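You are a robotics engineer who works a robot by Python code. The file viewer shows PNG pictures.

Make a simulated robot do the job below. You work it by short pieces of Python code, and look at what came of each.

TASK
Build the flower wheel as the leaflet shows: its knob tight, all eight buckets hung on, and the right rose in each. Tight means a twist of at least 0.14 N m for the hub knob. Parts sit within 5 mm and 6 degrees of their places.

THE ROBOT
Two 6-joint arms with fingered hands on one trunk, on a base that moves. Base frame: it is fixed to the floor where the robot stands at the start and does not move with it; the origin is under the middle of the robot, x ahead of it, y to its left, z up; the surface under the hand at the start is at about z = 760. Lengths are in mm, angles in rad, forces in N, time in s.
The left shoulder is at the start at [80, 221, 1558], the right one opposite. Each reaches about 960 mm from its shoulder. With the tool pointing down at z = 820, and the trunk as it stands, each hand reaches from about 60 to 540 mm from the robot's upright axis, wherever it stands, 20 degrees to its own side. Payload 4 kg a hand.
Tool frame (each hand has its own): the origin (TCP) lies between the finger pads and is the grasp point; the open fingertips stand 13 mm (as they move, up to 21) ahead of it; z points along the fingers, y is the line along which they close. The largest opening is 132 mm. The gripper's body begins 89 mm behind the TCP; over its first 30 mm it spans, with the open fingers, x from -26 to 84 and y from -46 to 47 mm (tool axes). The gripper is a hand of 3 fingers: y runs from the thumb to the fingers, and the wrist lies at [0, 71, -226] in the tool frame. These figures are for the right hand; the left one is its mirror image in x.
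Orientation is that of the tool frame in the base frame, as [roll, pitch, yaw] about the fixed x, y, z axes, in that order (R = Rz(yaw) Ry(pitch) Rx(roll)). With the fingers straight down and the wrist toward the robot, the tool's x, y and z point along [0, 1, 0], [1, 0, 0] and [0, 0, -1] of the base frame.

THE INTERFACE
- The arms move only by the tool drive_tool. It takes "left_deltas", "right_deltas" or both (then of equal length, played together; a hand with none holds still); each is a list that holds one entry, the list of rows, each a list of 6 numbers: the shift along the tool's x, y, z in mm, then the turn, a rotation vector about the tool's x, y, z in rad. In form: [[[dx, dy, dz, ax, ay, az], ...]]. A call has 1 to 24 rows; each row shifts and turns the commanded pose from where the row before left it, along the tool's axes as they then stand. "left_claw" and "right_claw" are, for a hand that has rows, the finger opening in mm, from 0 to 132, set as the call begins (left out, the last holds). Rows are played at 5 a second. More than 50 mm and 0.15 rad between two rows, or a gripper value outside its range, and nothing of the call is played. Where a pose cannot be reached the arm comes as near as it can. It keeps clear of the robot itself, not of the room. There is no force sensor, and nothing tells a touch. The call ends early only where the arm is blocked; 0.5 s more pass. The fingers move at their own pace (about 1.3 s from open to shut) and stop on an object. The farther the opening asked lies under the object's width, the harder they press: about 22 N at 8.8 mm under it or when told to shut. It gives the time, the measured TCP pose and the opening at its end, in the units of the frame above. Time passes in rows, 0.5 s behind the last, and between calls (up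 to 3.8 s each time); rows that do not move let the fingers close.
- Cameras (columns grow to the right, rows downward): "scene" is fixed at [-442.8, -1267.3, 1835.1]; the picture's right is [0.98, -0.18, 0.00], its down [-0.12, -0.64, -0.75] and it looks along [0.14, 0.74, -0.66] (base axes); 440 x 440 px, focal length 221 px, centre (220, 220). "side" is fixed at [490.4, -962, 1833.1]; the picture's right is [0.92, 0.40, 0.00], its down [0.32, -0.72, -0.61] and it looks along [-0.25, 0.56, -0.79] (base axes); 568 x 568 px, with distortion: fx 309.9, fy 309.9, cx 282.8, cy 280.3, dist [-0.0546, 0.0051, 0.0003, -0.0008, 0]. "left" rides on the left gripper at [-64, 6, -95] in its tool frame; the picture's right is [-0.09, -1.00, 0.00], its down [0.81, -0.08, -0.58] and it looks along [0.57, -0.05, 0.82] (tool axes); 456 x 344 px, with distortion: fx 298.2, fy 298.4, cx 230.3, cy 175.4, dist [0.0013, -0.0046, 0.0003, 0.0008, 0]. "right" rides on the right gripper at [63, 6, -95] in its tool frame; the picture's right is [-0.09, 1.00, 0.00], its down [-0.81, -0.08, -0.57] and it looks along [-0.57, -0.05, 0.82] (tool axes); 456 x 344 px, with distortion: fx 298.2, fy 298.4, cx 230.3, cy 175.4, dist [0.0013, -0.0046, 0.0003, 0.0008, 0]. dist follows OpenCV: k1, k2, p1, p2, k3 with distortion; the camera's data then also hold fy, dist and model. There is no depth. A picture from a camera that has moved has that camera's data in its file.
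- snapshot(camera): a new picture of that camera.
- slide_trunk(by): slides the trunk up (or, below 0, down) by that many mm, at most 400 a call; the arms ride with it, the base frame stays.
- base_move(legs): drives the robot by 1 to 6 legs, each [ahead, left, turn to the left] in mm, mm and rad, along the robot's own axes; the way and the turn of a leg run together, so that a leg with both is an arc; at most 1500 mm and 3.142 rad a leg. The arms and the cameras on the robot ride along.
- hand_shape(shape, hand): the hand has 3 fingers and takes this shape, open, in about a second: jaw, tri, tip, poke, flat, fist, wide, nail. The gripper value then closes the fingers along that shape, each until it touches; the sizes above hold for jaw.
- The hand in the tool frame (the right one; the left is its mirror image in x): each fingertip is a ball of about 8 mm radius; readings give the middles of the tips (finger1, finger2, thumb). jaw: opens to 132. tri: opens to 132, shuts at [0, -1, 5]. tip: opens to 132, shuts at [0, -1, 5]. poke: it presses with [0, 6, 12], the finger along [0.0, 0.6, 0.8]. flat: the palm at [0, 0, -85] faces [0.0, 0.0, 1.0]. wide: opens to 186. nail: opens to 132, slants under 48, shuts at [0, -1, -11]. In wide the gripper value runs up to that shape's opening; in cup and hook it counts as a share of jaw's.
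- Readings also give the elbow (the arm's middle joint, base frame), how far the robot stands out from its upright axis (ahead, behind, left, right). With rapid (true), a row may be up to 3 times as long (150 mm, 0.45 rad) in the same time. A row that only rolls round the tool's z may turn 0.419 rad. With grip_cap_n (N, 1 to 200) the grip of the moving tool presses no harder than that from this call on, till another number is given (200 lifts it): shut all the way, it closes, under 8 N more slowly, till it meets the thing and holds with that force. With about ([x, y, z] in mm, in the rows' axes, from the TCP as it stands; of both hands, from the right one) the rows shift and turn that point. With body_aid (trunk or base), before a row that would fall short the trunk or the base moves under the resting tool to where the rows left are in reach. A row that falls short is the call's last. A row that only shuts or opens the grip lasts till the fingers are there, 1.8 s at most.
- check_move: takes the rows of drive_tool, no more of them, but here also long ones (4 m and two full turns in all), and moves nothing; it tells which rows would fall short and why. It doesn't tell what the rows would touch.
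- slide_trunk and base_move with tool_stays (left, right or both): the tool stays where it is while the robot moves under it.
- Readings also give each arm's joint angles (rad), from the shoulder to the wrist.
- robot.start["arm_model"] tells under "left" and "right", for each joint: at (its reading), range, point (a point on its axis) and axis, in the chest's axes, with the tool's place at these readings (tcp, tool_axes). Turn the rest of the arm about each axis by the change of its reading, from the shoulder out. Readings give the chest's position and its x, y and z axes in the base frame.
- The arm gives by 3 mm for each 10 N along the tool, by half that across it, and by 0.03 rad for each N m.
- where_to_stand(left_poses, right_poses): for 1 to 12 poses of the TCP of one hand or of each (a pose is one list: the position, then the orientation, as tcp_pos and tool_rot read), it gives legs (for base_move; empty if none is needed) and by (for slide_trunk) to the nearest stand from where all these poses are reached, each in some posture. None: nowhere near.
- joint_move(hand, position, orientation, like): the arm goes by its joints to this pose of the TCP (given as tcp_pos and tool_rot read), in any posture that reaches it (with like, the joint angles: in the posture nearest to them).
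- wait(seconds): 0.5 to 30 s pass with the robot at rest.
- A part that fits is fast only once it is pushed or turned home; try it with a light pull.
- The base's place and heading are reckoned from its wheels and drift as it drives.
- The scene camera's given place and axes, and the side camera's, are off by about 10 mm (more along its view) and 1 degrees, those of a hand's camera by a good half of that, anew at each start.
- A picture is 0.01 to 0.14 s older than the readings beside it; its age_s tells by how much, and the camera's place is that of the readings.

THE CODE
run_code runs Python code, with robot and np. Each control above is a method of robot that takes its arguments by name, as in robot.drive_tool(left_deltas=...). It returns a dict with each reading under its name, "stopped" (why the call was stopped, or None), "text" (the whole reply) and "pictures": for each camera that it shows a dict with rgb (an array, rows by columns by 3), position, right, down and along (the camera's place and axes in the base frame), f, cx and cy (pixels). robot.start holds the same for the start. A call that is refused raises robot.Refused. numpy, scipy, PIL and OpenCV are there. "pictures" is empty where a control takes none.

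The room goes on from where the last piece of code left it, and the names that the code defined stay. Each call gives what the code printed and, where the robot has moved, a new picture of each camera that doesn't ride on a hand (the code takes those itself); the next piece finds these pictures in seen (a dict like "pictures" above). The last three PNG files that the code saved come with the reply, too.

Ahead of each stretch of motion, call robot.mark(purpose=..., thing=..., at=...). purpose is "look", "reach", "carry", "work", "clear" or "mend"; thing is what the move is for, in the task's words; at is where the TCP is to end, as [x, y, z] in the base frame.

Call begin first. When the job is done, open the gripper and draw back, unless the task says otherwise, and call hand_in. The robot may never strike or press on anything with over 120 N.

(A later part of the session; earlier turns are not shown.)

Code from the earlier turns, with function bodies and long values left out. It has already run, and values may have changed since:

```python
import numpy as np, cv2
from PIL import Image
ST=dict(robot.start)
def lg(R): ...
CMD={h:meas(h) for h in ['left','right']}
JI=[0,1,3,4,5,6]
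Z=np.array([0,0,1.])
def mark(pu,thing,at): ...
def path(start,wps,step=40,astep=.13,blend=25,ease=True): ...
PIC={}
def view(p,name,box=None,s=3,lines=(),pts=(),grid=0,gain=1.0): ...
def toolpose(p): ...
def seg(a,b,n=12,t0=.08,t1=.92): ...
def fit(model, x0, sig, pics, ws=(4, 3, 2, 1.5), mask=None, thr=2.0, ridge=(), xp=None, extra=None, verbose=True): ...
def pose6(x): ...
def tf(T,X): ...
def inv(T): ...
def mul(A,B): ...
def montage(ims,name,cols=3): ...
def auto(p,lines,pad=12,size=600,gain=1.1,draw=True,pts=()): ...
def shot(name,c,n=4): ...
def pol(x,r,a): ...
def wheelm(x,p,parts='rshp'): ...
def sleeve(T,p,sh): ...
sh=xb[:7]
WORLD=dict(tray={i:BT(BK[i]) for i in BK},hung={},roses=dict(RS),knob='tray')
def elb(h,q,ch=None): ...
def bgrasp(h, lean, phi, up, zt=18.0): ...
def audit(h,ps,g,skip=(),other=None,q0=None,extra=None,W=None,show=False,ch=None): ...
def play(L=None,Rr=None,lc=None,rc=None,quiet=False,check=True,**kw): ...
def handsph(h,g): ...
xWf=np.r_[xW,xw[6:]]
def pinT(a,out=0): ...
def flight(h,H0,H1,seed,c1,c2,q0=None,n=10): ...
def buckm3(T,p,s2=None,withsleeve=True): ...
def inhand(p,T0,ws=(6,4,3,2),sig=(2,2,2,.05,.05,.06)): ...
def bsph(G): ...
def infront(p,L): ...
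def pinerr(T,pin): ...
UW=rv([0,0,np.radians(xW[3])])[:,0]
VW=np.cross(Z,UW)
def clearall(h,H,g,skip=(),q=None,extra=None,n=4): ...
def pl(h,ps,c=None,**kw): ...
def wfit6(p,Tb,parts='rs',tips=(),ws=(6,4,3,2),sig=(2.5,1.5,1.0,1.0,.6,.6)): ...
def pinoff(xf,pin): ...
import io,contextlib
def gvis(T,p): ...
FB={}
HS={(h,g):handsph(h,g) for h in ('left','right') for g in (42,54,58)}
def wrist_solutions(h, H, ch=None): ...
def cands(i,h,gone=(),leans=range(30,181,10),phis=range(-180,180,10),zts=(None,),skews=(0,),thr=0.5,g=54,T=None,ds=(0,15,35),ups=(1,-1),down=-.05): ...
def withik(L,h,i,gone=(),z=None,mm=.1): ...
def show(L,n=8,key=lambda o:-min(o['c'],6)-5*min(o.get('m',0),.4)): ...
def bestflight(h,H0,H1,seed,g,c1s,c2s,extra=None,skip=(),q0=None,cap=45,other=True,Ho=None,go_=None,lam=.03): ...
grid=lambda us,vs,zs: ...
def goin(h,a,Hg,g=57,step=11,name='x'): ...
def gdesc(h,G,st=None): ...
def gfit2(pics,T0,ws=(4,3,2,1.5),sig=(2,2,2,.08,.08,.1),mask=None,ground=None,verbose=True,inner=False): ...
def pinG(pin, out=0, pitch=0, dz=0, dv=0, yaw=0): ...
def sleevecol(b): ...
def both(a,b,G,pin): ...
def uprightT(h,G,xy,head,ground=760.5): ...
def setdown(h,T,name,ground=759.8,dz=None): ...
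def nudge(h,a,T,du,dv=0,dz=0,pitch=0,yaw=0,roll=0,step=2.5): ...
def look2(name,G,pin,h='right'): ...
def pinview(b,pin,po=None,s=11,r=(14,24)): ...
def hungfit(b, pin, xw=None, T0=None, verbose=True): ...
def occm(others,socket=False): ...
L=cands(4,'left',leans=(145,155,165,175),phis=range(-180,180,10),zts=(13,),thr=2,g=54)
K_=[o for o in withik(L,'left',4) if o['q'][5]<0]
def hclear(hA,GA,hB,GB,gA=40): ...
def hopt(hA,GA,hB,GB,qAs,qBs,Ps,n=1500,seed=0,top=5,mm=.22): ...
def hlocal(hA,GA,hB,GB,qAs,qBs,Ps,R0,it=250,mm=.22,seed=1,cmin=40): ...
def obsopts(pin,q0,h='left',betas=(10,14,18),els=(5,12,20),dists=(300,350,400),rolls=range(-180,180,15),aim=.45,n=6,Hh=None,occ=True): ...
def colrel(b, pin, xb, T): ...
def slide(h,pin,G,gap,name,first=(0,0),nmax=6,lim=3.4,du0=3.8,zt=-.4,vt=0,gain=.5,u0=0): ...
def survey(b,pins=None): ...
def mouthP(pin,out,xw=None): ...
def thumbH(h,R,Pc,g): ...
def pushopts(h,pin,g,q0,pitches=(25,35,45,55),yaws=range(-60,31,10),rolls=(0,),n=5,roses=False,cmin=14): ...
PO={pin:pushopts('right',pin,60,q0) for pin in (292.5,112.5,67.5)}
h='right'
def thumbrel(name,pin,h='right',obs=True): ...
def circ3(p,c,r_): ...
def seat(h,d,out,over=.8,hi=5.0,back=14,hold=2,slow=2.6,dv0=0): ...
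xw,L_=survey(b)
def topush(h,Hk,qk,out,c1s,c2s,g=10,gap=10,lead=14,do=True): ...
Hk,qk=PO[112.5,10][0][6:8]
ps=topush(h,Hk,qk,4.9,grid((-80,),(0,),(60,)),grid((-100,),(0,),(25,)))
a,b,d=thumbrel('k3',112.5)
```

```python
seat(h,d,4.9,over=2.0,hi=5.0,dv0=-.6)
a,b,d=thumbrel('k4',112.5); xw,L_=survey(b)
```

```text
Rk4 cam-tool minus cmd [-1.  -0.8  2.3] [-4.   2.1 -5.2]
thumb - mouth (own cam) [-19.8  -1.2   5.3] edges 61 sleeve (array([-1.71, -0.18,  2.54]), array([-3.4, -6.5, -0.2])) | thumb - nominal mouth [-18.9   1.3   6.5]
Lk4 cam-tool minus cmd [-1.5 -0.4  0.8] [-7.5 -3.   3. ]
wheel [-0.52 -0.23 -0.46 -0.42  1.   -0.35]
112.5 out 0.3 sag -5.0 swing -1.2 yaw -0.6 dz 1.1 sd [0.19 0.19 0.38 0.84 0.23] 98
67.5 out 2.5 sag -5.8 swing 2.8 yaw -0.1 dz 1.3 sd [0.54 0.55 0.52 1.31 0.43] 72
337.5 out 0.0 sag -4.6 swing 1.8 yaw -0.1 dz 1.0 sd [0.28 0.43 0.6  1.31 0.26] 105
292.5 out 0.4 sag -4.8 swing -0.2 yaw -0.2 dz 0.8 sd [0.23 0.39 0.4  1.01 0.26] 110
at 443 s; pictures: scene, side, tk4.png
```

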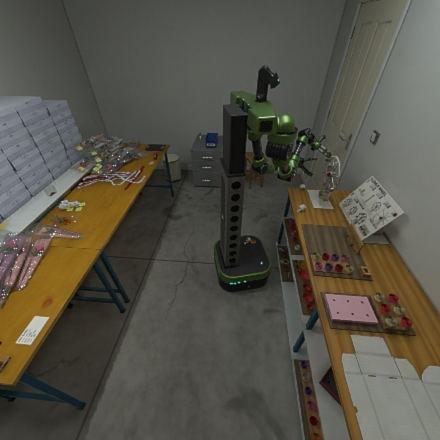

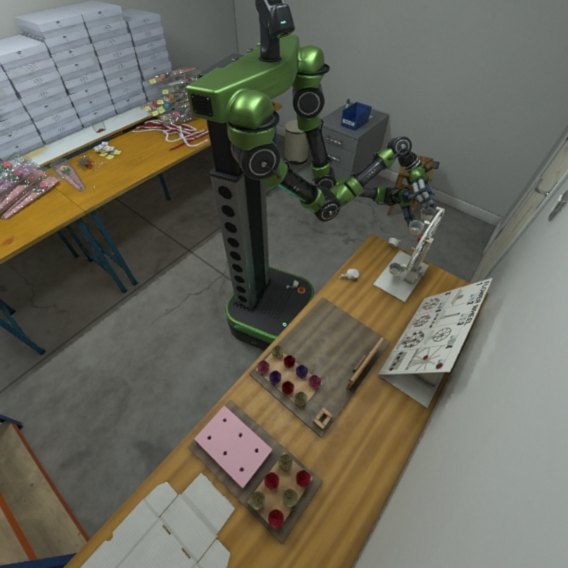

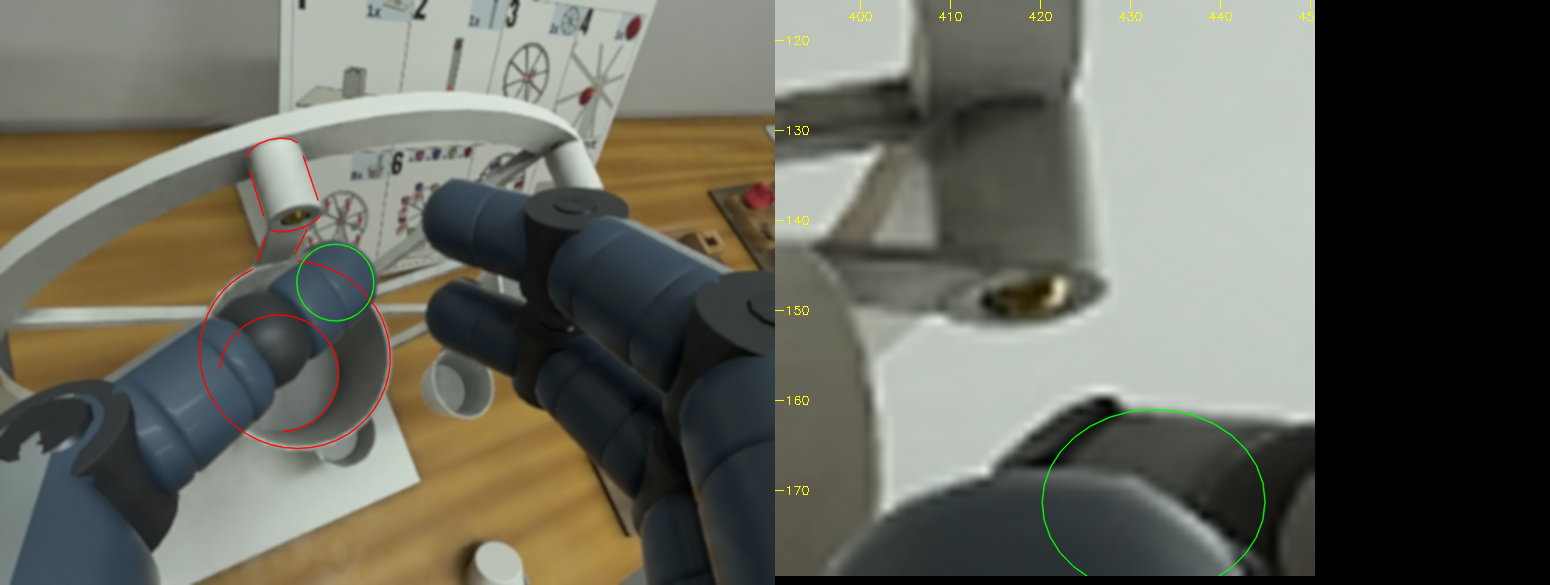

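```python
XW=xw.copy(); R_=CMD[h][1]; Hk=thumbH(h,R_,mouthP(67.5,-2)+Z*5.0-UW*8+VW*1.0,10); Hp=(Hk[0]-UW*(2+2.5+11),R_)
mid=((CMD[h][0]+Hp[0])/2-UW*16+Z*3,R_)
ps=path(CMD[h],[((CMD[h][0]*.8+Hp[0]*.2)-UW*13+Z*2,R_),mid,((CMD[h][0]*.15+Hp[0]*.85)-UW*12+Z*2,R_),Hp],step=18,blend=10)+[Hp]; Q=audit(h,ps,10)
mark('mend','bucket',Hk[0]); pl(h,ps); a,_,d=thumbrel('k5',67.5,obs=False)
```

```text
right n 9 ikerr 0.000 margin 0.38 step 0.07 clear 12 h67.5 @7 hands 90 elbow 138 q [-0.73  0.47  1.89 -0.61 -1.62  2.02]
right t 445.3 pos [ 600.3  -10.7 1122.8] err [-0.117 -0.255  1.768] rot err [-0.003  0.    -0.007] gap 11.3 q [-0.737  0.466  0.     1.895 -0.625 -1.634  2.021]
Rk5 cam-tool minus cmd [-0.2 -0.9  0.5] [-4.   2.  -4.7]
thumb - mouth (own cam) [-19.7  -1.5   5.4] edges 61 sleeve (array([-3.5 , -0.54, -0.34]), array([ 3.8, -6.4,  0.5])) | thumb - nominal mouth [-21.6   0.2   5.3]
at 445 s; pictures: scene, side, tk5.png
```

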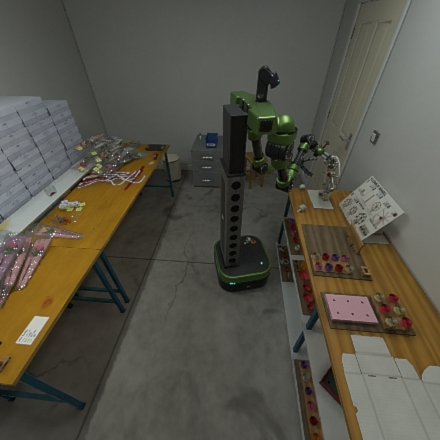

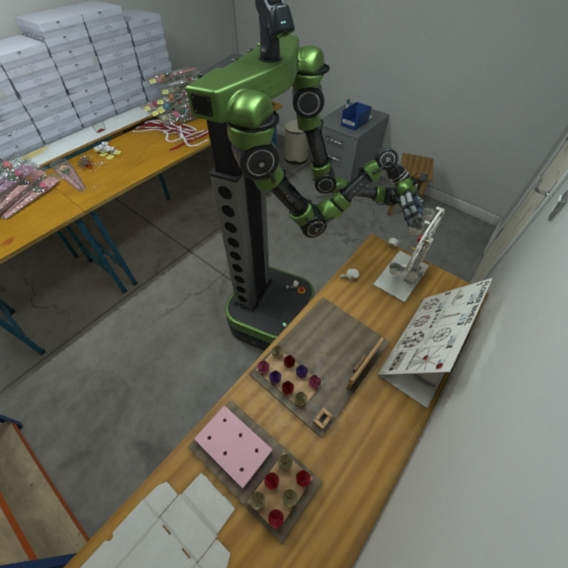

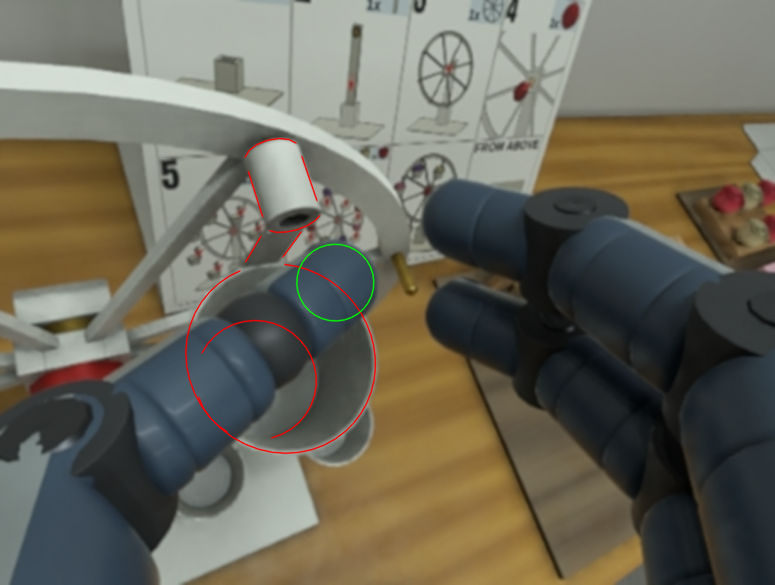

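```python
seat(h,d,2.5,over=1.6,hi=5.0,dv0=-.6)
a,b,d=thumbrel('k6',67.5); xw,L_=survey(b); XW=xw.copy()
P3=[PIC[n] for n in ('Lm4d',)]
s=shot('S15','side',8); T3=gfit2([PIC['Lm4d']],FB[3],ws=(6,4,3,2),sig=(2,2,2,.03,.03,.03)); print(tf(T3,(0,0,18))-tf(FB[3],(0,0,18)))
Image.fromarray(auto(s,gvis(FB[3],s),pad=10,size=500)).save('/tmp/a.png')
L=cands(3,'left',leans=(25,30,35,40),phis=range(0,61,5),zts=(17,),ups=(1,),thr=1,g=57); K_=[o for o in withik(L,'left',3) if o['q'][5]<0]; show(K_,10,key=lambda o:abs(o['lean']-35)*.1-min(o['c'],6)-20*min(o['m'],.3))
for ph in (20,25,30,35,40):
    H=mul(pinT(22.5,-2),bgrasp('left',35,ph,1,17.5)); print(ph,[(q[JI].round(2),round(elb('left',q))) for q in wrist_solutions('left',H) if q[5]<0],[(q[JI].round(2),round(elb('left',q))) for q in wrist_solutions('left',(H[0]-UW*70,H[1])) if q[5]<0],clearall('left',H,58,n=3))
```

```text
Rk6 cam-tool minus cmd [-1.5 -0.6  1.2] [-4.8  1.1 -6.1]
thumb - mouth (own cam) [-19.8  -0.5   3.4] edges 60 sleeve (array([-1.71, -0.49,  1.02]), array([-1.3, -6.2,  0.4])) | thumb - nominal mouth [-19.9   1.1   4.7]
Lk6 cam-tool minus cmd [-1.6 -0.5  0.8] [-7.5 -3.1  3. ]
wheel [-0.9  -0.34 -0.56  0.12  1.02 -0.26]
112.5 out 0.3 sag -4.5 swing -0.6 yaw -0.3 dz 0.4 sd [0.22 0.22 0.46 0.95 0.3 ] 101
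67.5 out -0.0 sag -4.5 swing -0.3 yaw -0.0 dz 1.4 sd [0.54 0.53 0.5  1.34 0.41] 72
337.5 out 0.2 sag -4.5 swing 2.0 yaw 0.0 dz 1.0 sd [0.3  0.46 0.6  1.32 0.27] 106
292.5 out 0.2 sag -4.6 swing -0.7 yaw -0.4 dz 0.9 sd [0.23 0.38 0.4  1.01 0.27] 111
fit [-0.43  -1.49   0.809  0.001  0.024 -0.008] 
 sd [0.377 0.878 0.813 0.021 0.021 0.017] [('Lm4d', 17, 0.36)]
[-0.43  -1.49   0.809]
Traceback (most recent call last):
  File "code287", line 6, in <module>
    L=cands(3,'left',leans=(25,30,35,40),phis=range(0,61,5),zts=(17,),ups=(1,),thr=1,g=57); K_=[o for o in withik(L,'left',3) if o['q'][5]<0]; show(K_,10,key=lambda o:abs(o['lean']-35)*.1-min(o['c'],6)-20*min(o['m'],.3))
  File "code200", line 5, in cands
    S=HS[(h,g)]
      ~~^^^^^^^
KeyError: ('left', 57)
at 448 s; pictures: scene, side, tk6.png, a.png
```

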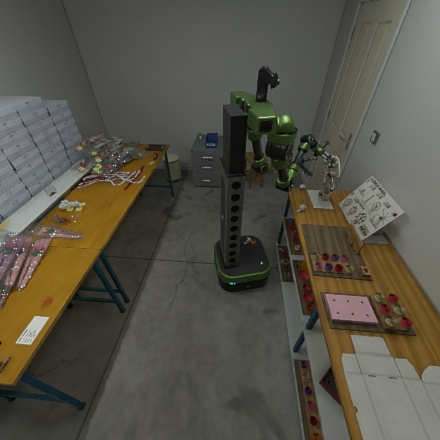

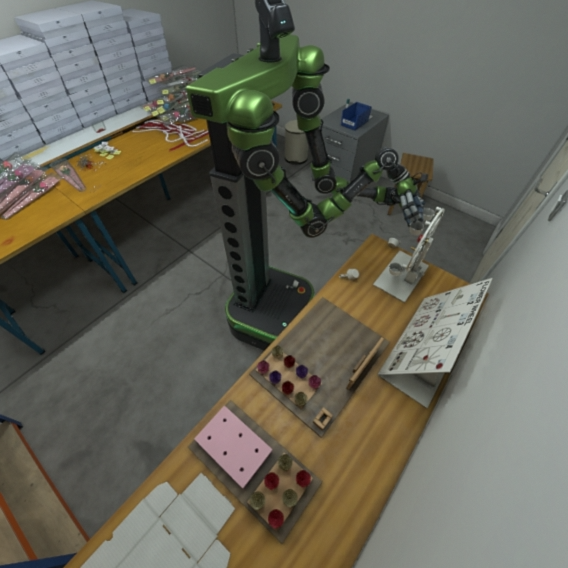

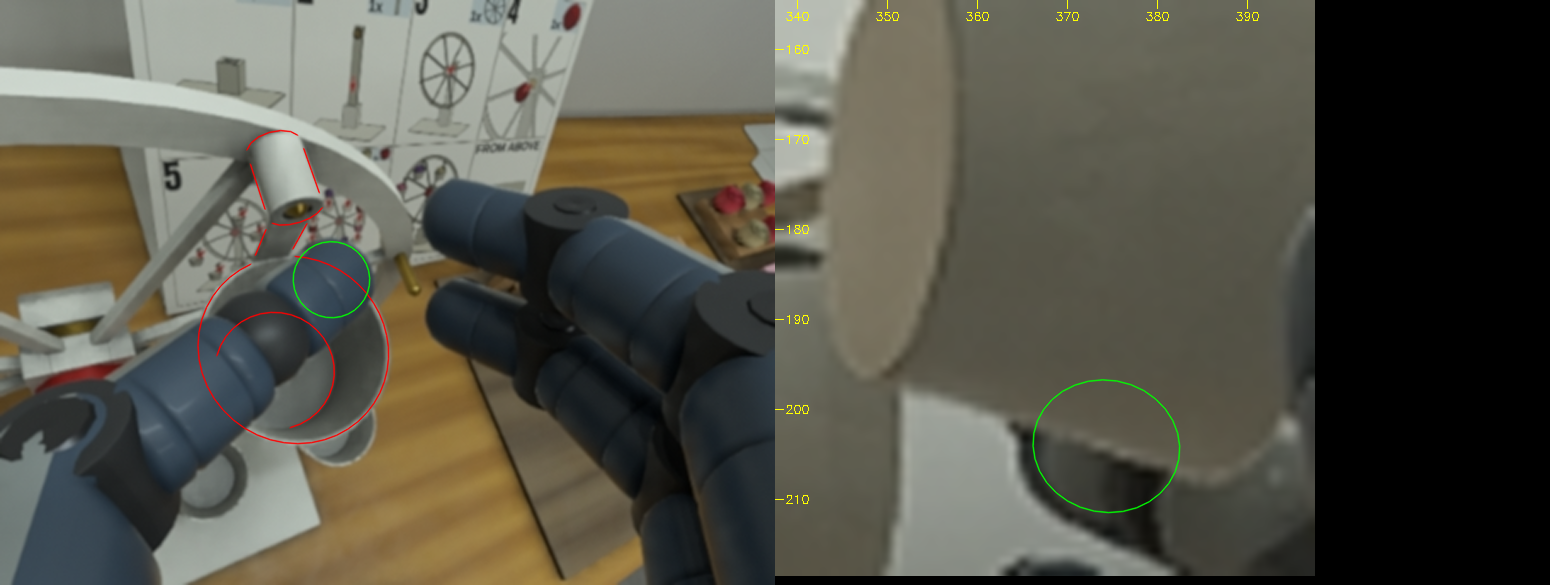

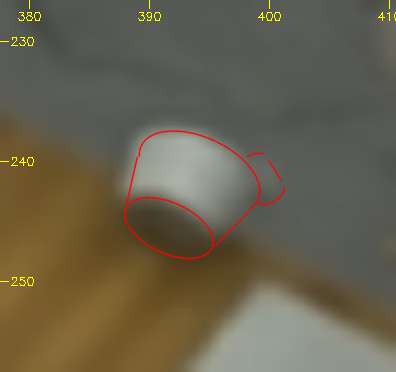

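```python
for hh in ('left','right'):
    for g_ in (57,60): HS[hh,g_]=handsph(hh,g_)
L=cands(3,'left',leans=(25,30,35,40),phis=range(0,61,5),zts=(17,),ups=(1,),thr=1,g=56); K_=[o for o in withik(L,'left',3) if o['q'][5]<0]; show(K_,12,key=lambda o:abs(o['lean']-35)*.1-min(o['c'],6)-20*min(o['m'],.3))
for ph in (15,20,25,30,35,40):
    H=mul(pinT(22.5,-2),bgrasp('left',35,ph,1,17.5)); print(ph,[(q[JI].round(2),round(elb('left',q))) for q in wrist_solutions('left',H) if q[5]<0],[(q[JI].round(2),round(elb('left',q))) for q in wrist_solutions('left',(H[0]-UW*70,H[1])) if q[5]<0],clearall('left',H,58,n=3))
```

```text
{'up': 1, 'lean': 35, 'phi': 35, 'zt': 17, 'sk': 0, 'c': 5.5, 'k': 'table', 'm': 0.28} hd -97 pitch 50 [ 0.31  0.22  1.36  0.93 -1.2   2.72]
    {'up': 1, 'lean': 40, 'phi': 35, 'zt': 17, 'sk': 0, 'c': 6.3, 'k': 'table', 'm': 0.26} hd -96 pitch 55 [ 0.28  0.19  1.42  0.84 -1.18  2.74]
    {'up': 1, 'lean': 30, 'phi': 35, 'zt': 17, 'sk': 0, 'c': 4.7, 'k': 'table', 'm': 0.31} hd -98 pitch 45 [ 0.34  0.25  1.28  1.01 -1.23  2.69]
    {'up': 1, 'lean': 30, 'phi': 40, 'zt': 17, 'sk': 0, 'c': 7.6, 'k': 'table', 'm': 0.22} hd -101 pitch 45 [ 0.32  0.27  1.27  0.94 -1.24  2.79]
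    {'up': 1, 'lean': 25, 'phi': 40, 'zt': 17, 'sk': 0, 'c': 6.9, 'k': 'table', 'm': 0.24} hd -101 pitch 40 [ 0.35  0.29  1.18  1.03 -1.26  2.76]
    {'up': 1, 'lean': 35, 'phi': 40, 'zt': 17, 'sk': 0, 'c': 8.4, 'k': 'table', 'm': 0.19} hd -102 pitch 50 [ 0.29  0.24  1.34  0.86 -1.23  2.81]
    {'up': 1, 'lean': 25, 'phi': 35, 'zt': 17, 'sk': 0, 'c': 4.0, 'k': 'table', 'm': 0.34} hd -98 pitch 40 [ 0.36  0.28  1.19  1.1  -1.25  2.66]
    {'up': 1, 'lean': 40, 'phi': 30, 'zt': 17, 'sk': 0, 'c': 3.4, 'k': 'table', 'm': 0.36} hd -91 pitch 54 [ 0.29  0.17  1.44  0.92 -1.15  2.64]
    {'up': 1, 'lean': 40, 'phi': 40, 'zt': 17, 'sk': 0, 'c': 9.2, 'k': 'table', 'm': 0.17} hd -102 pitch 55 [ 0.26  0.22  1.4   0.77 -1.21  2.84]
    {'up': 1, 'lean': 35, 'phi': 30, 'zt': 17, 'sk': 0, 'c': 2.6, 'k': 'table', 'm': 0.38} hd -93 pitch 50 [ 0.32  0.2   1.37  1.   -1.19  2.62]
    {'up': 1, 'lean': 30, 'phi': 45, 'zt': 17, 'sk': 0, 'c': 10.0, 'k': 'plate', 'm': 0.13} hd -105 pitch 45 [ 0.31  0.29  1.25  0.88 -1.26  2.88]
    {'up': 1, 'lean': 25, 'phi': 45, 'zt': 17, 'sk': 0, 'c': 9.9, 'k': 'table', 'm': 0.15} hd -104 pitch 40 [ 0.34  0.31  1.17  0.96 -1.27  2.85]
15 [(array([-0.53,  0.31,  1.93,  0.35, -1.42,  1.96]), 142)] [(array([-0.57,  0.16,  2.15,  0.31, -1.47,  2.01]), 111)] [('h67.5', 11.1, [-12.0, 50.0, -35.0]), ('wheel', 29.0, [-0.0, -37.0, 4.0]), ('h337.5', 58.6, [-0.0, -37.0, 4.0])]
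20 [(array([-0.56,  0.31,  1.93,  0.26, -1.39,  2.05]), 139)] [(array([-0.61,  0.16,  2.15,  0.22, -1.44,  2.1 ]), 108)] [('h67.5', 14.8, [-12.0, 50.0, -35.0]), ('wheel', 25.8, [-0.0, -37.0, 4.0]), ('h337.5', 57.4, [-0.0, -37.0, 4.0])]
25 [(array([-0.58,  0.32,  1.92,  0.18, -1.37,  2.14]), 137)] [(array([-0.64,  0.17,  2.14,  0.13, -1.43,  2.19]), 106)] [('h67.5', 18.8, [-12.0, 50.0, -35.0]), ('wheel', 22.6, [-0.0, -37.0, 4.0]), ('h337.5', 56.2, [-0.0, -37.0, 4.0])]
30 [(array([-0.61,  0.33,  1.91,  0.08, -1.35,  2.23]), 135)] [(array([-0.67,  0.18,  2.12,  0.04, -1.41,  2.28]), 104)] [('wheel', 19.3, [-0.0, -37.0, 4.0]), ('h67.5', 22.2, [-12.0, 48.0, -26.0]), ('h337.5', 55.1, [-0.0, -37.0, 4.0])]
35 [(array([-0.64,  0.34,  1.89, -0.01, -1.34,  2.32]), 133)] [(array([-0.7 ,  0.2 ,  2.1 , -0.06, -1.41,  2.37]), 103)] [('wheel', 16.0, [-0.0, -37.0, 4.0]), ('h67.5', 25.7, [-12.0, 48.0, -26.0]), ('h337.5', 54.0, [-0.0, -37.0, 4.0])]
40 [(array([-0.66,  0.36,  1.86, -0.09, -1.33,  2.41]), 133)] [(array([-0.73,  0.21,  2.08, -0.15, -1.41,  2.45]), 102)] [('wheel', 12.7, [-0.0, -37.0, 4.0]), ('h67.5', 29.2, [-12.0, 48.0, -26.0]), ('h337.5', 52.9, [-0.0, -37.0, 4.0])]
at 448 s; pictures: none, as the robot has not moved
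```

```python
Gb=bgrasp('left',35,35,1,17.2); Hh=mul(pinG(22.5,22),Gb)
OR=obsopts(22.5,np.array(ST['right_joint angles']),h='right',Hh=Hh,betas=(14,20,26),els=(0,8,16),dists=(300,350),aim=.6,n=8)
```

```text
4.21 (14, 8, 300, 120, 5, 183, 110) [ 512. -246. 1059.] [ 0.52 -0.28  2.3   1.49 -0.85  2.19]
4.25 (14, 16, 300, 105, 10, 188, 99) [ 515. -241. 1090.] [ 0.52 -0.25  2.32  1.59 -0.95  1.93]
4.43 (14, 8, 300, 105, 5, 179, 99) [ 512. -246. 1060.] [ 0.55 -0.3   2.2   1.82 -0.95  1.73]
4.44 (14, 16, 300, 90, 10, 190, 89) [ 516. -241. 1090.] [ 0.55 -0.24  2.22  1.86 -1.1   1.54]
4.56 (14, 16, 300, 75, 10, 189, 77) [ 516. -241. 1091.] [ 0.58 -0.19  2.09  2.03 -1.3   1.25]
4.58 (14, 16, 350, 105, 10, 218, 139) [ 492. -283. 1104.] [ 0.7  -0.22  2.34  1.65 -1.1   1.99]
4.59 (14, 8, 300, 90, 5, 174, 89) [ 513. -246. 1060.] [ 0.57 -0.27  2.09  2.04 -1.13  1.38]
4.65 (14, 16, 300, 60, 10, 187, 68) [ 516. -241. 1092.] [ 0.59 -0.12  1.97  2.12 -1.51  1.02]
at 448 s; pictures: none, as the robot has not moved
```

```python
OR=obsopts(22.5,np.array(ST['right_joint angles']),h='right',Hh=Hh,betas=(10,),els=(12,),dists=(320,),aim=.7,n=4,rolls=(75,90,105))
Ho,qo=[o for o in OR if o[4]==90][0][8:10]
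HR=CMD['right']; HR1=(HR[0]-UW*25+Z*8,HR[1])
c1,c2=bestflight('right',HR1,Ho,qo,100,grid((-30,-60),(-40,-80),(10,30)),grid((0,-30),(40,80),(0,30)),other=False)
pb=path(HR,[HR1]+flight('right',HR1,Ho,qo,c1,c2),step=34,astep=.142,blend=10)
Hg=mul(FB[3],Gb); Hp=(Hg[0]-Hg[1][:,2]*48,Hg[1]); q3=np.array([.31,.22,0,1.36,.93,-1.2,2.72]); HLc=CMD['left']
c1,c2=bestflight('left',HLc,Hp,q3,80,grid((-30,),(20,),(-10,)),[-Hg[1][:,2]*50],other=False)
pa=path(HLc,flight('left',HLc,Hp,q3,c1,c2),step=30,astep=.13)
n_=max(len(pa),len(pb)); print(len(pa),len(pb)); pa+=[pa[-1]]*(n_-len(pa)); pb+=[pb[-1]]*(n_-len(pb))
Qa=audit('left',pa,90,other=pb); Qb=audit('right',pb,100,other=pa,show=True)
```

```text
4.43 (10, 12, 320, 105, 11, 186, 122) [ 518. -269. 1079.] [ 0.63 -0.19  2.21  1.74 -1.08  1.88]
4.59 (10, 12, 320, 90, 11, 176, 113) [ 519. -269. 1079.] [ 0.64 -0.17  2.09  1.97 -1.22  1.53]
4.71 (10, 12, 320, 75, 11, 173, 105) [ 519. -269. 1080.] [ 0.65 -0.12  1.96  2.11 -1.42  1.26]
[(array([-30., -40.,  30.]), array([-0., 80.,  0.]), np.float64(44.9), 283, np.float64(0.07)), (array([-30., -40.,  10.]), array([-0., 80., 30.]), np.float64(43.1), 281, np.float64(0.06))]
[(array([-30.,  20., -10.]), array([-5., 32., 38.]), np.float64(62.4), 163, np.float64(0.24))]
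14 16
left n 16 ikerr 0.000 margin 0.24 step 0.14 clear 34 b3 @13 hands 178 elbow 184 q [ 0.37  0.25  1.42  0.92 -1.31  2.76]
0 [ 584.   -5. 1127.] [-0.76  0.46  1.92 -0.63 -1.66  2.02] 12 h67.5 147 134
1 [ 574.   -8. 1132.] [-0.75  0.42  2.04 -0.54 -1.65  2.  ] 22 h67.5 164 129
2 [ 568.  -16. 1134.] [-0.7   0.36  2.16 -0.39 -1.63  1.98] 29 h67.5 185 126
3 [ 562.  -28. 1135.] [-0.63  0.29  2.28 -0.22 -1.6   1.94] 36 h67.5 211 125
4 [ 556.  -46. 1134.] [-0.52  0.22  2.39 -0.   -1.56  1.9 ] 40 h67.5 241 124
5 [ 549.  -72. 1129.] [-0.36  0.14  2.46  0.26 -1.51  1.85] 45 h67.5 275 123
6 [ 544. -103. 1119.] [-0.17  0.07  2.49  0.53 -1.47  1.8 ] 55 h67.5 313 119
7 [ 540. -134. 1111.] [ 0.01  0.01  2.49  0.79 -1.42  1.76] 74 h67.5 352 111
8 [ 536. -161. 1103.] [ 0.17 -0.03  2.46  1.01 -1.39  1.71] 96 h67.5 388 102
9 [ 533. -184. 1095.] [ 0.3  -0.07  2.41  1.19 -1.36  1.68] 114 wheel 422 93
10 [ 531. -204. 1090.] [ 0.4  -0.09  2.36  1.36 -1.33  1.65] 128 wheel 454 85
11 [ 528. -222. 1086.] [ 0.48 -0.12  2.3   1.51 -1.3   1.62] 145 wheel 484 78
12 [ 525. -238. 1082.] [ 0.55 -0.13  2.23  1.65 -1.28  1.59] 162 wheel 506 71
13 [ 523. -251. 1081.] [ 0.59 -0.15  2.17  1.78 -1.26  1.57] 180 wheel 524 65
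14 [ 520. -264. 1080.] [ 0.63 -0.17  2.11  1.92 -1.23  1.54] 192 rack 531 59
15 [ 519. -269. 1079.] [ 0.64 -0.17  2.09  1.97 -1.22  1.53] 190 rack 532 57
right n 16 ikerr 0.000 margin 0.07 step 0.27 clear 12 h67.5 @0 hands 147 elbow 57 q [ 0.64 -0.17  2.09  1.97 -1.22  1.53]
at 448 s; pictures: none, as the robot has not moved
```

```python
mark('mend','bucket',Hg[0]); play(L=pa,Rr=pb[:3]+pb[3:],lc=57,rc=None)
h='left'; a=shot('Lm3a',h); T3=gfit2([a],FB[3],ws=(10,7,5,3,2),sig=(4,4,4,.1,.1,.15)); print(tf(T3,(0,0,18))-tf(FB[3],(0,0,18)),np.degrees(lg(FB[3][1].T@T3[1])))
b=shot('Rm3a','right')
montage([view(a,None,s=1.8,lines=gvis(T3,a)),view(b,None,s=1.8)],'/tmp/m3.png',2)
```

```text
left t 452.5 pos [573.3 237.1 826. ] err [0.184 1.    2.435] rot err [-0.    -0.005  0.003] gap 56.2 q [ 0.372  0.241  0.     1.44   0.923 -1.312  2.765]
right t 452.5 pos [ 518.2 -268.1 1082.1] err [-0.311  0.749  2.716] rot err [ 0.002  0.    -0.003] gap 10.0 q [ 0.646 -0.183  0.     2.112  1.965 -1.22   1.539]
Lm3a cam-tool minus cmd [-0.5 -4.4  3.7] [-0.1 -3.1  3.1]
fit [-0.306 -1.072  0.457  0.023 -0.009 -0.01 ] 
 sd [0.073 0.201 0.124 0.005 0.004 0.007] [('Lm3a', 112, 0.24)]
[-0.306 -1.072  0.457] [ 1.311 -0.513 -0.554]
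Rm3a cam-tool minus cmd [-0.5 -1.7  0.9] [-0.2 -1.5 -5.4]
at 452 s; pictures: scene, side, m3.png
```

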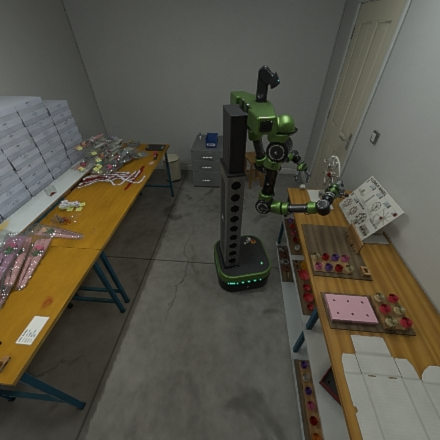

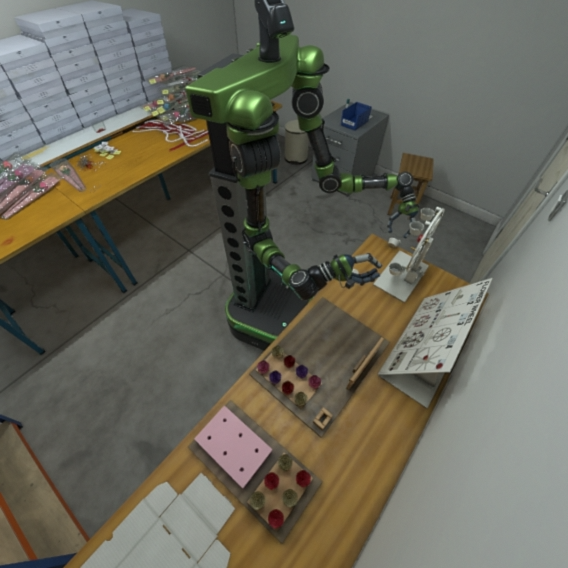

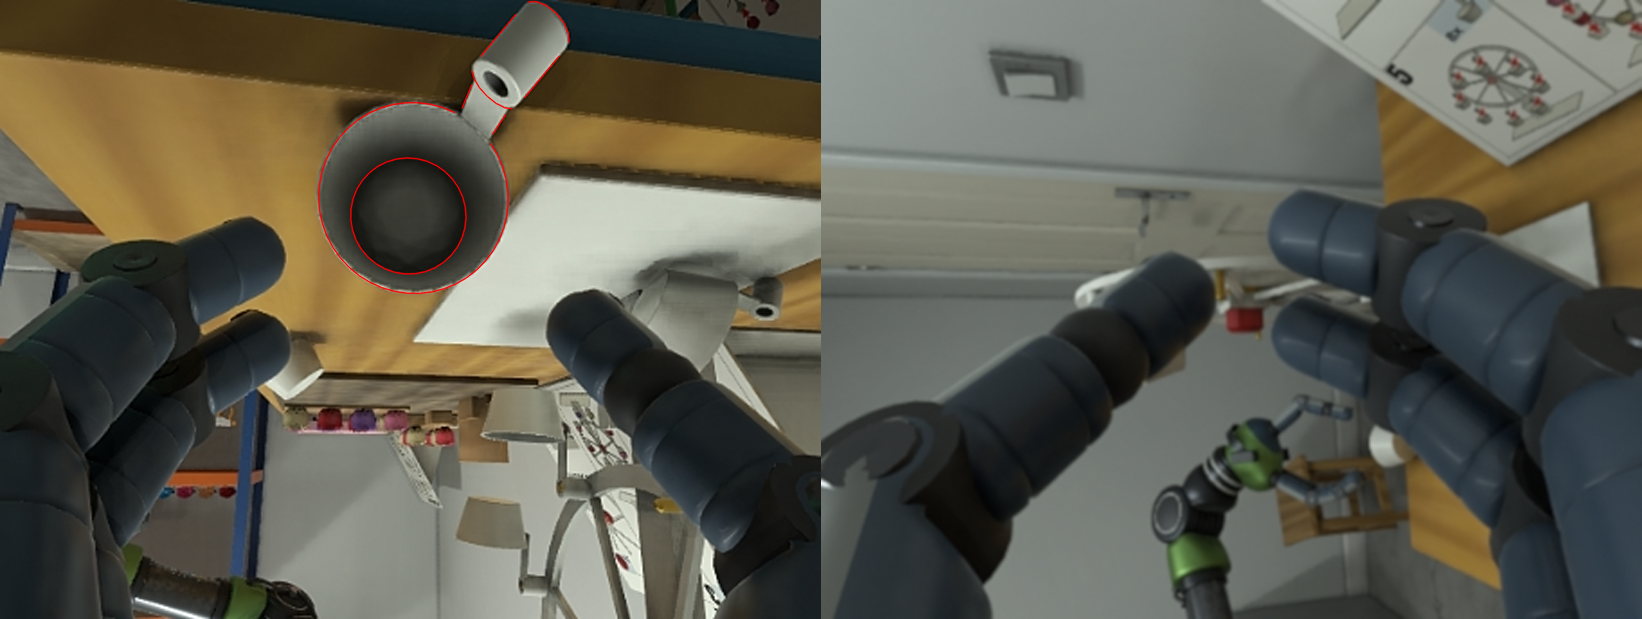

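```python
FB[3]=WORLD['tray'][3]=T3; Hg=mul(T3,Gb); print(clearall(h,Hg,57,skip=('b3',),n=2))
a=goin(h,a,Hg,g=None,step=10,name='Lm3b'); T3=inhand(a,T3,ws=(8,6,4,3,2),sig=(3,3,3,.06,.06,.06)); gdesc(h,mul(inv(toolpose(a)),T3)); e=toolpose(a)[0]-mul(T3,Gb)[0]; print('off',e,e@Hg[1])
view(a,'/tmp/a.png',s=1.6,lines=buckm3(T3,a))
```

```text
[('table', 5.9, [-12.0, 36.0, 4.0]), ('plate', 14.1, [-0.0, -36.0, 4.0])]
Lm3b cam-tool minus cmd [ 0.  -3.2  2.4] [-3.8  0.7  1.3]
fit [ 0.415  0.41   0.294 -0.003  0.018  0.006] 
 sd [0.053 0.112 0.063 0.003 0.003 0.005] [('Lm3b', 119, 0.25)]
lean 35.7 phi 34.4 skew -0.3 tips z [21.8  8.3 16. ] az [110. 141. -56.] pen [-4.4 -7.6 -8.3]
off [-0.161 -1.491  0.312] [ 1.355 -0.146  0.699]
at 454 s; pictures: scene, side, a.png
```

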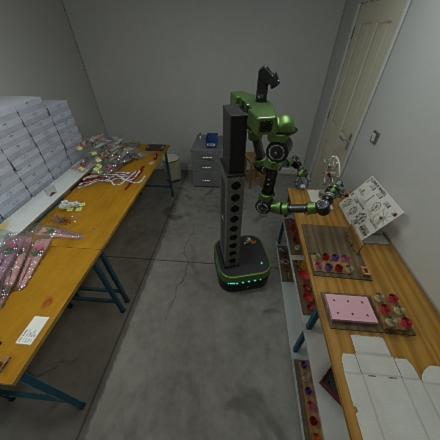

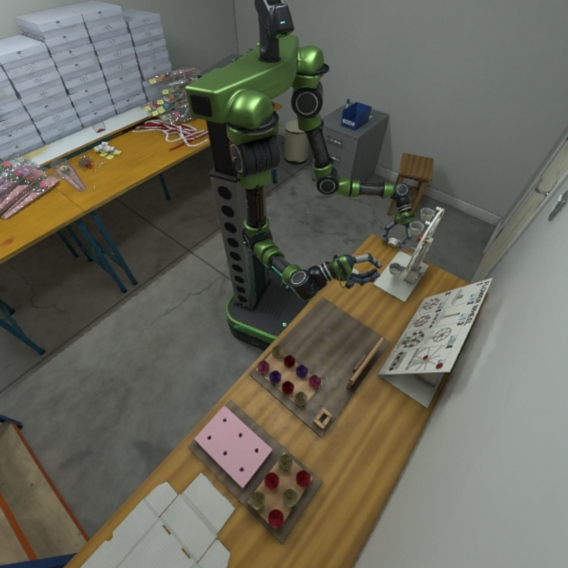

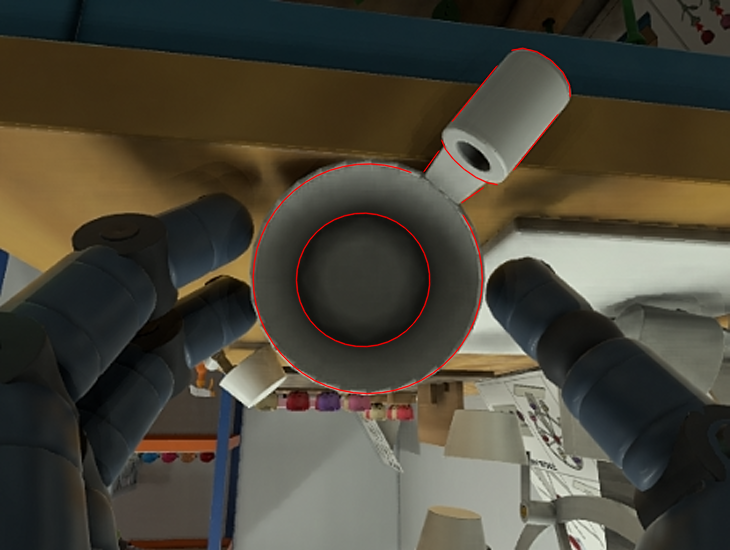

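```python
Hc=(CMD[h][0]-e,CMD[h][1]); pl(h,[Hc],quiet=True); pl(h,[Hc]*4,28,grip_cap_n=7)
a=shot('Lm3c',h); T=inhand(a,T3,ws=(10,7,5,3,2),sig=(3,3,3,.12,.12,.15)); G=mul(inv(toolpose(a)),T); gdesc(h,G); WORLD['tray'].pop(3)
view(a,'/tmp/a.png',s=1.6,lines=buckm3(T,a))
print(pinoff(XW,22.5))
def pinW(pin,out=0,pitch=0,dz=0,dv=0,xw=None):
    po=pinoff(XW if xw is None else xw,pin); return pinG(pin,out-po[0],pitch,dz+po[2],dv+po[1],-.3)
seed=np.array([-.64,.34,0,1.89,0,-1.34,2.32]); XB=bsph(G)
p0,R0=CMD[h]; Hs=mul(pinW(22.5,25,2.0,-2.2),inv(G)); H1=(Hs[0]-UW*11,Hs[1]); H2=(Hs[0]-UW*40+Z*1,Hs[1]); H0=(p0+Z*40-UW*4,R0)
c1,c2=bestflight(h,H0,H2,seed,42,grid((-20,-60),(0,-40),(60,)),grid((-60,-110),(0,40),(0,-30)),extra=XB,go_=132)
ps=path(CMD[h],[(p0+Z*14,R0),H0]+flight(h,H0,H2,seed,c1,c2)+[H1],step=36,astep=.142,blend=14)+[(Hs[0]-UW*d,Hs[1]) for d in (7,4,1.7,0)]
Q=audit(h,ps,42,extra=XB,show=True)
```

```text
left t 456.3 pos [567.7 207.9 785.9] err [-1.693 -0.037  0.705] rot err [-0.003  0.001  0.002] gap 38.8 q [ 0.312  0.215  0.     1.365  0.925 -1.216  2.702]
Lm3c cam-tool minus cmd [-1.1 -2.   0.8] [-3.6  1.3  1.8]
fit [-0.397  4.459  3.548  0.105 -0.107  0.092] 
 sd [0.051 0.118 0.054 0.003 0.002 0.005] [('Lm3c', 109, 0.2)]
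lean 27.4 phi 25.7 skew -2.1 tips z [16.2  4.9 15.1] az [ 90. 137. -57.] pen [2.1 1.9 2.1]
[-0.75 -1.45 -2.77]
[(array([-20., -40.,  60.]), array([-60.,  40.,   0.]), np.float64(46.2), 331, np.float64(0.23)), (array([-20., -40.,  60.]), array([-60.,   0.,   0.]), np.float64(45.1), 334, np.float64(0.23))]
0 [568. 208. 806.] [ 0.31  0.22  1.41  0.9  -1.25  2.75] 25 table 513 189
1 [562. 205. 832.] [ 0.29  0.19  1.54  0.87 -1.29  2.78] 50 table 499 179
2 [555. 193. 847.] [ 0.25  0.15  1.67  0.81 -1.31  2.74] 65 table 474 163
3 [547. 177. 864.] [ 0.19  0.11  1.78  0.76 -1.33  2.7 ] 82 table 442 149
4 [538. 157. 881.] [ 0.12  0.08  1.89  0.71 -1.34  2.67] 89 wheel 410 137
5 [530. 135. 899.] [ 0.04  0.06  1.98  0.65 -1.36  2.63] 78 h112.5 377 127
6 [523. 110. 918.] [-0.05  0.05  2.06  0.6  -1.38  2.59] 72 h112.5 343 121
7 [517.  84. 935.] [-0.15  0.05  2.12  0.54 -1.4   2.55] 64 h112.5 306 116
8 [511.  55. 953.] [-0.25  0.06  2.16  0.48 -1.41  2.51] 54 h112.5 268 114
9 [509.  25. 970.] [-0.35  0.08  2.18  0.41 -1.44  2.47] 53 h67.5 230 114
10 [509.  -7. 985.] [-0.45  0.13  2.17  0.34 -1.46  2.41] 41 h67.5 193 115
11 [517. -38. 995.] [-0.55  0.19  2.12  0.25 -1.49  2.35] 46 h67.5 157 118
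12 [541. -57. 997.] [-0.58  0.27  2.02  0.2  -1.49  2.31] 32 wheel 136 127
13 [554. -61. 997.] [-0.57  0.3   1.97  0.21 -1.47  2.29] 18 wheel 135 134
14 [558. -62. 997.] [-0.57  0.31  1.96  0.21 -1.47  2.29] 14 wheel 135 136
15 [561. -63. 997.] [-0.57  0.32  1.95  0.21 -1.47  2.29] 11 wheel 134 137
16 [563. -64. 997.] [-0.57  0.32  1.94  0.22 -1.46  2.29] 9 wheel 134 138
17 [565. -64. 997.] [-0.57  0.33  1.94  0.22 -1.46  2.29] 7 wheel 134 139
left n 18 ikerr 0.000 margin 0.23 step 0.13 clear 7 wheel @17 hands 134 elbow 114 q [-0.57  0.33  1.94  0.22 -1.46  2.29]
at 456 s; pictures: scene, side, a.png
```

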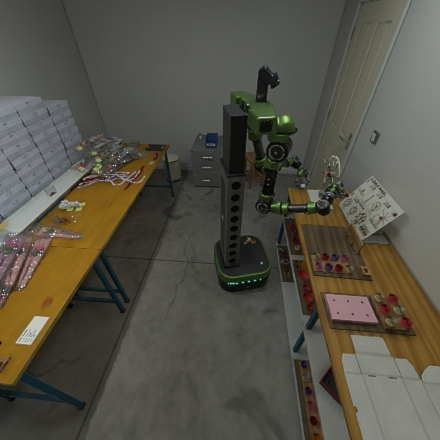

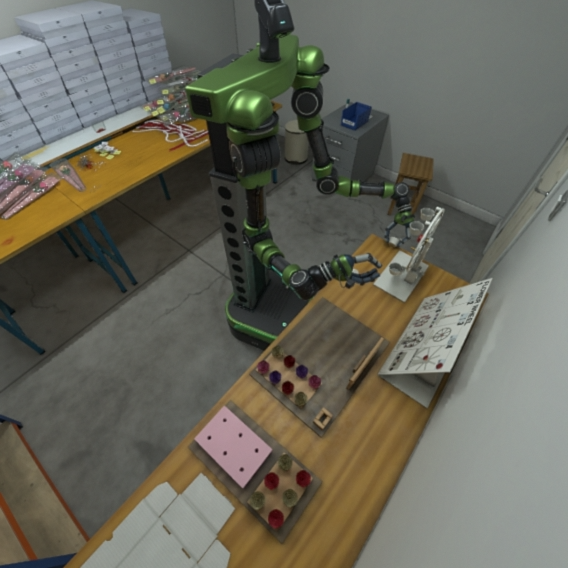

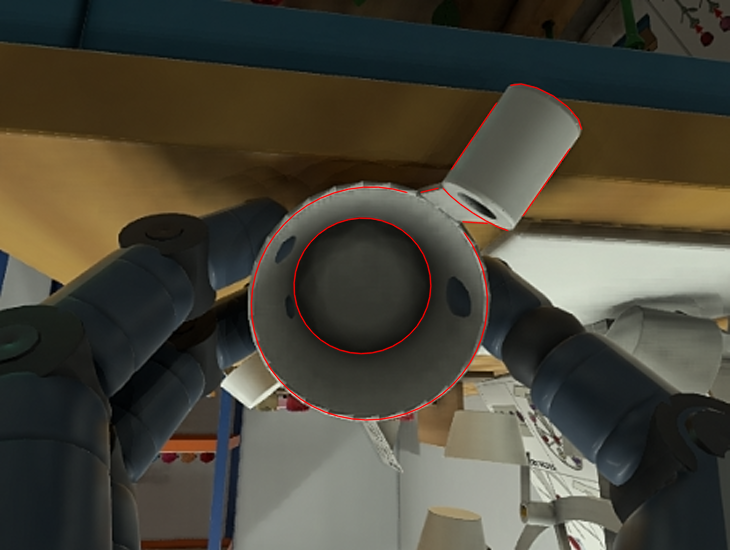

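```python
mark('carry','bucket',Hs[0]); play(L=ps,Rr=[CMD['right']],lc=28,rc=132,grip_cap_n=10)
def look3(h,name,pin,G,save=True):
    oh='left' if h=='right' else 'right'
    with contextlib.redirect_stdout(io.StringIO()):
        a=shot(h[0].upper()+name,h); b=shot(oh[0].upper()+name,oh); T=inhand(a,mul(toolpose(a),G),ws=(8,6,4,3,2)); G=mul(inv(toolpose(a)),T)
        xf=wfit6(a,T,parts='rsp'); nf=int((fit.data[0][2]>0).sum()); xb=wfit6(b,T,parts='rsp',ws=(6,4,3,2,1.5)); nb=int((fit.data[0][2]>0).sum())
    e=pinerr(T,pin); gdesc(h,G); print('sleeve',e,'| pin own',pinoff(xf,pin),nf,'| pin obs',pinoff(xb,pin),nb,'| high',colrel(b,pin,xb,T),'wheel',(xb-xWf)[3:6].round(2))
    pn=lambda xf:[(np.array([tf(pose6(xf[:6]),pol(-3,129.9,pin)),tf(pose6(xf[:6]),pol(-21,129.9,pin))]),(0,255,0))]
    axl=[(tf(T,seg((sh[4],0,sh[3]),(sh[5]+26,0,sh[3]),5,0,1)),(255,0,255))]
    if save: montage([view(a,None,s=2.2,lines=buckm3(T,a)+axl+pn(xf)+[(l,(0,255,0)) for l in infront(a,wheelm(xf,a,'rs'))]),auto(b,sleeve(T,b,sh)+pn(xb),pad=12,size=640)],'/tmp/l%s.png'%name,2)
    return a,b,T,G,xf,xb
a,b,T,G,xf,xb=look3(h,'m3p',22.5,G); view(b,'/tmp/b.png',s=2,lines=[(l,(0,255,0)) for l in infront(b,wheelm(xb,b,'rsp'))])
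```

```text
left t 460.7 pos [564.7 -64.9 998.4] err [-0.098 -0.681  1.785] rot err [-0.003 -0.004  0.004] gap 36.4 q [-0.569  0.316  0.     1.96   0.213 -1.468  2.293]
right t 460.7 pos [ 517.3 -271.9 1081.3] err [-1.211 -3.051  1.916] rot err [ 0.002  0.    -0.005] gap 132.2 q [ 0.644 -0.183  0.     2.114  1.963 -1.218  1.539]
lean 25.9 phi 25.5 skew -2.0 tips z [15.7  5.2 13.3] az [ 90. 137. -54.] pen [2.6 2.2 2.3]
sleeve (array([-29.12,  -3.6 ,  -3.05]), array([0.6, 0.3, 0.1])) | pin own [-0.15 -0.71  1.07] 32 | pin obs [ 0.03 -0.98 -1.8 ] 213 | high (-2.8, array([0.23, 0.97])) wheel [-0.08  0.55 -0.35]
at 461 s; pictures: scene, side, b.png
```

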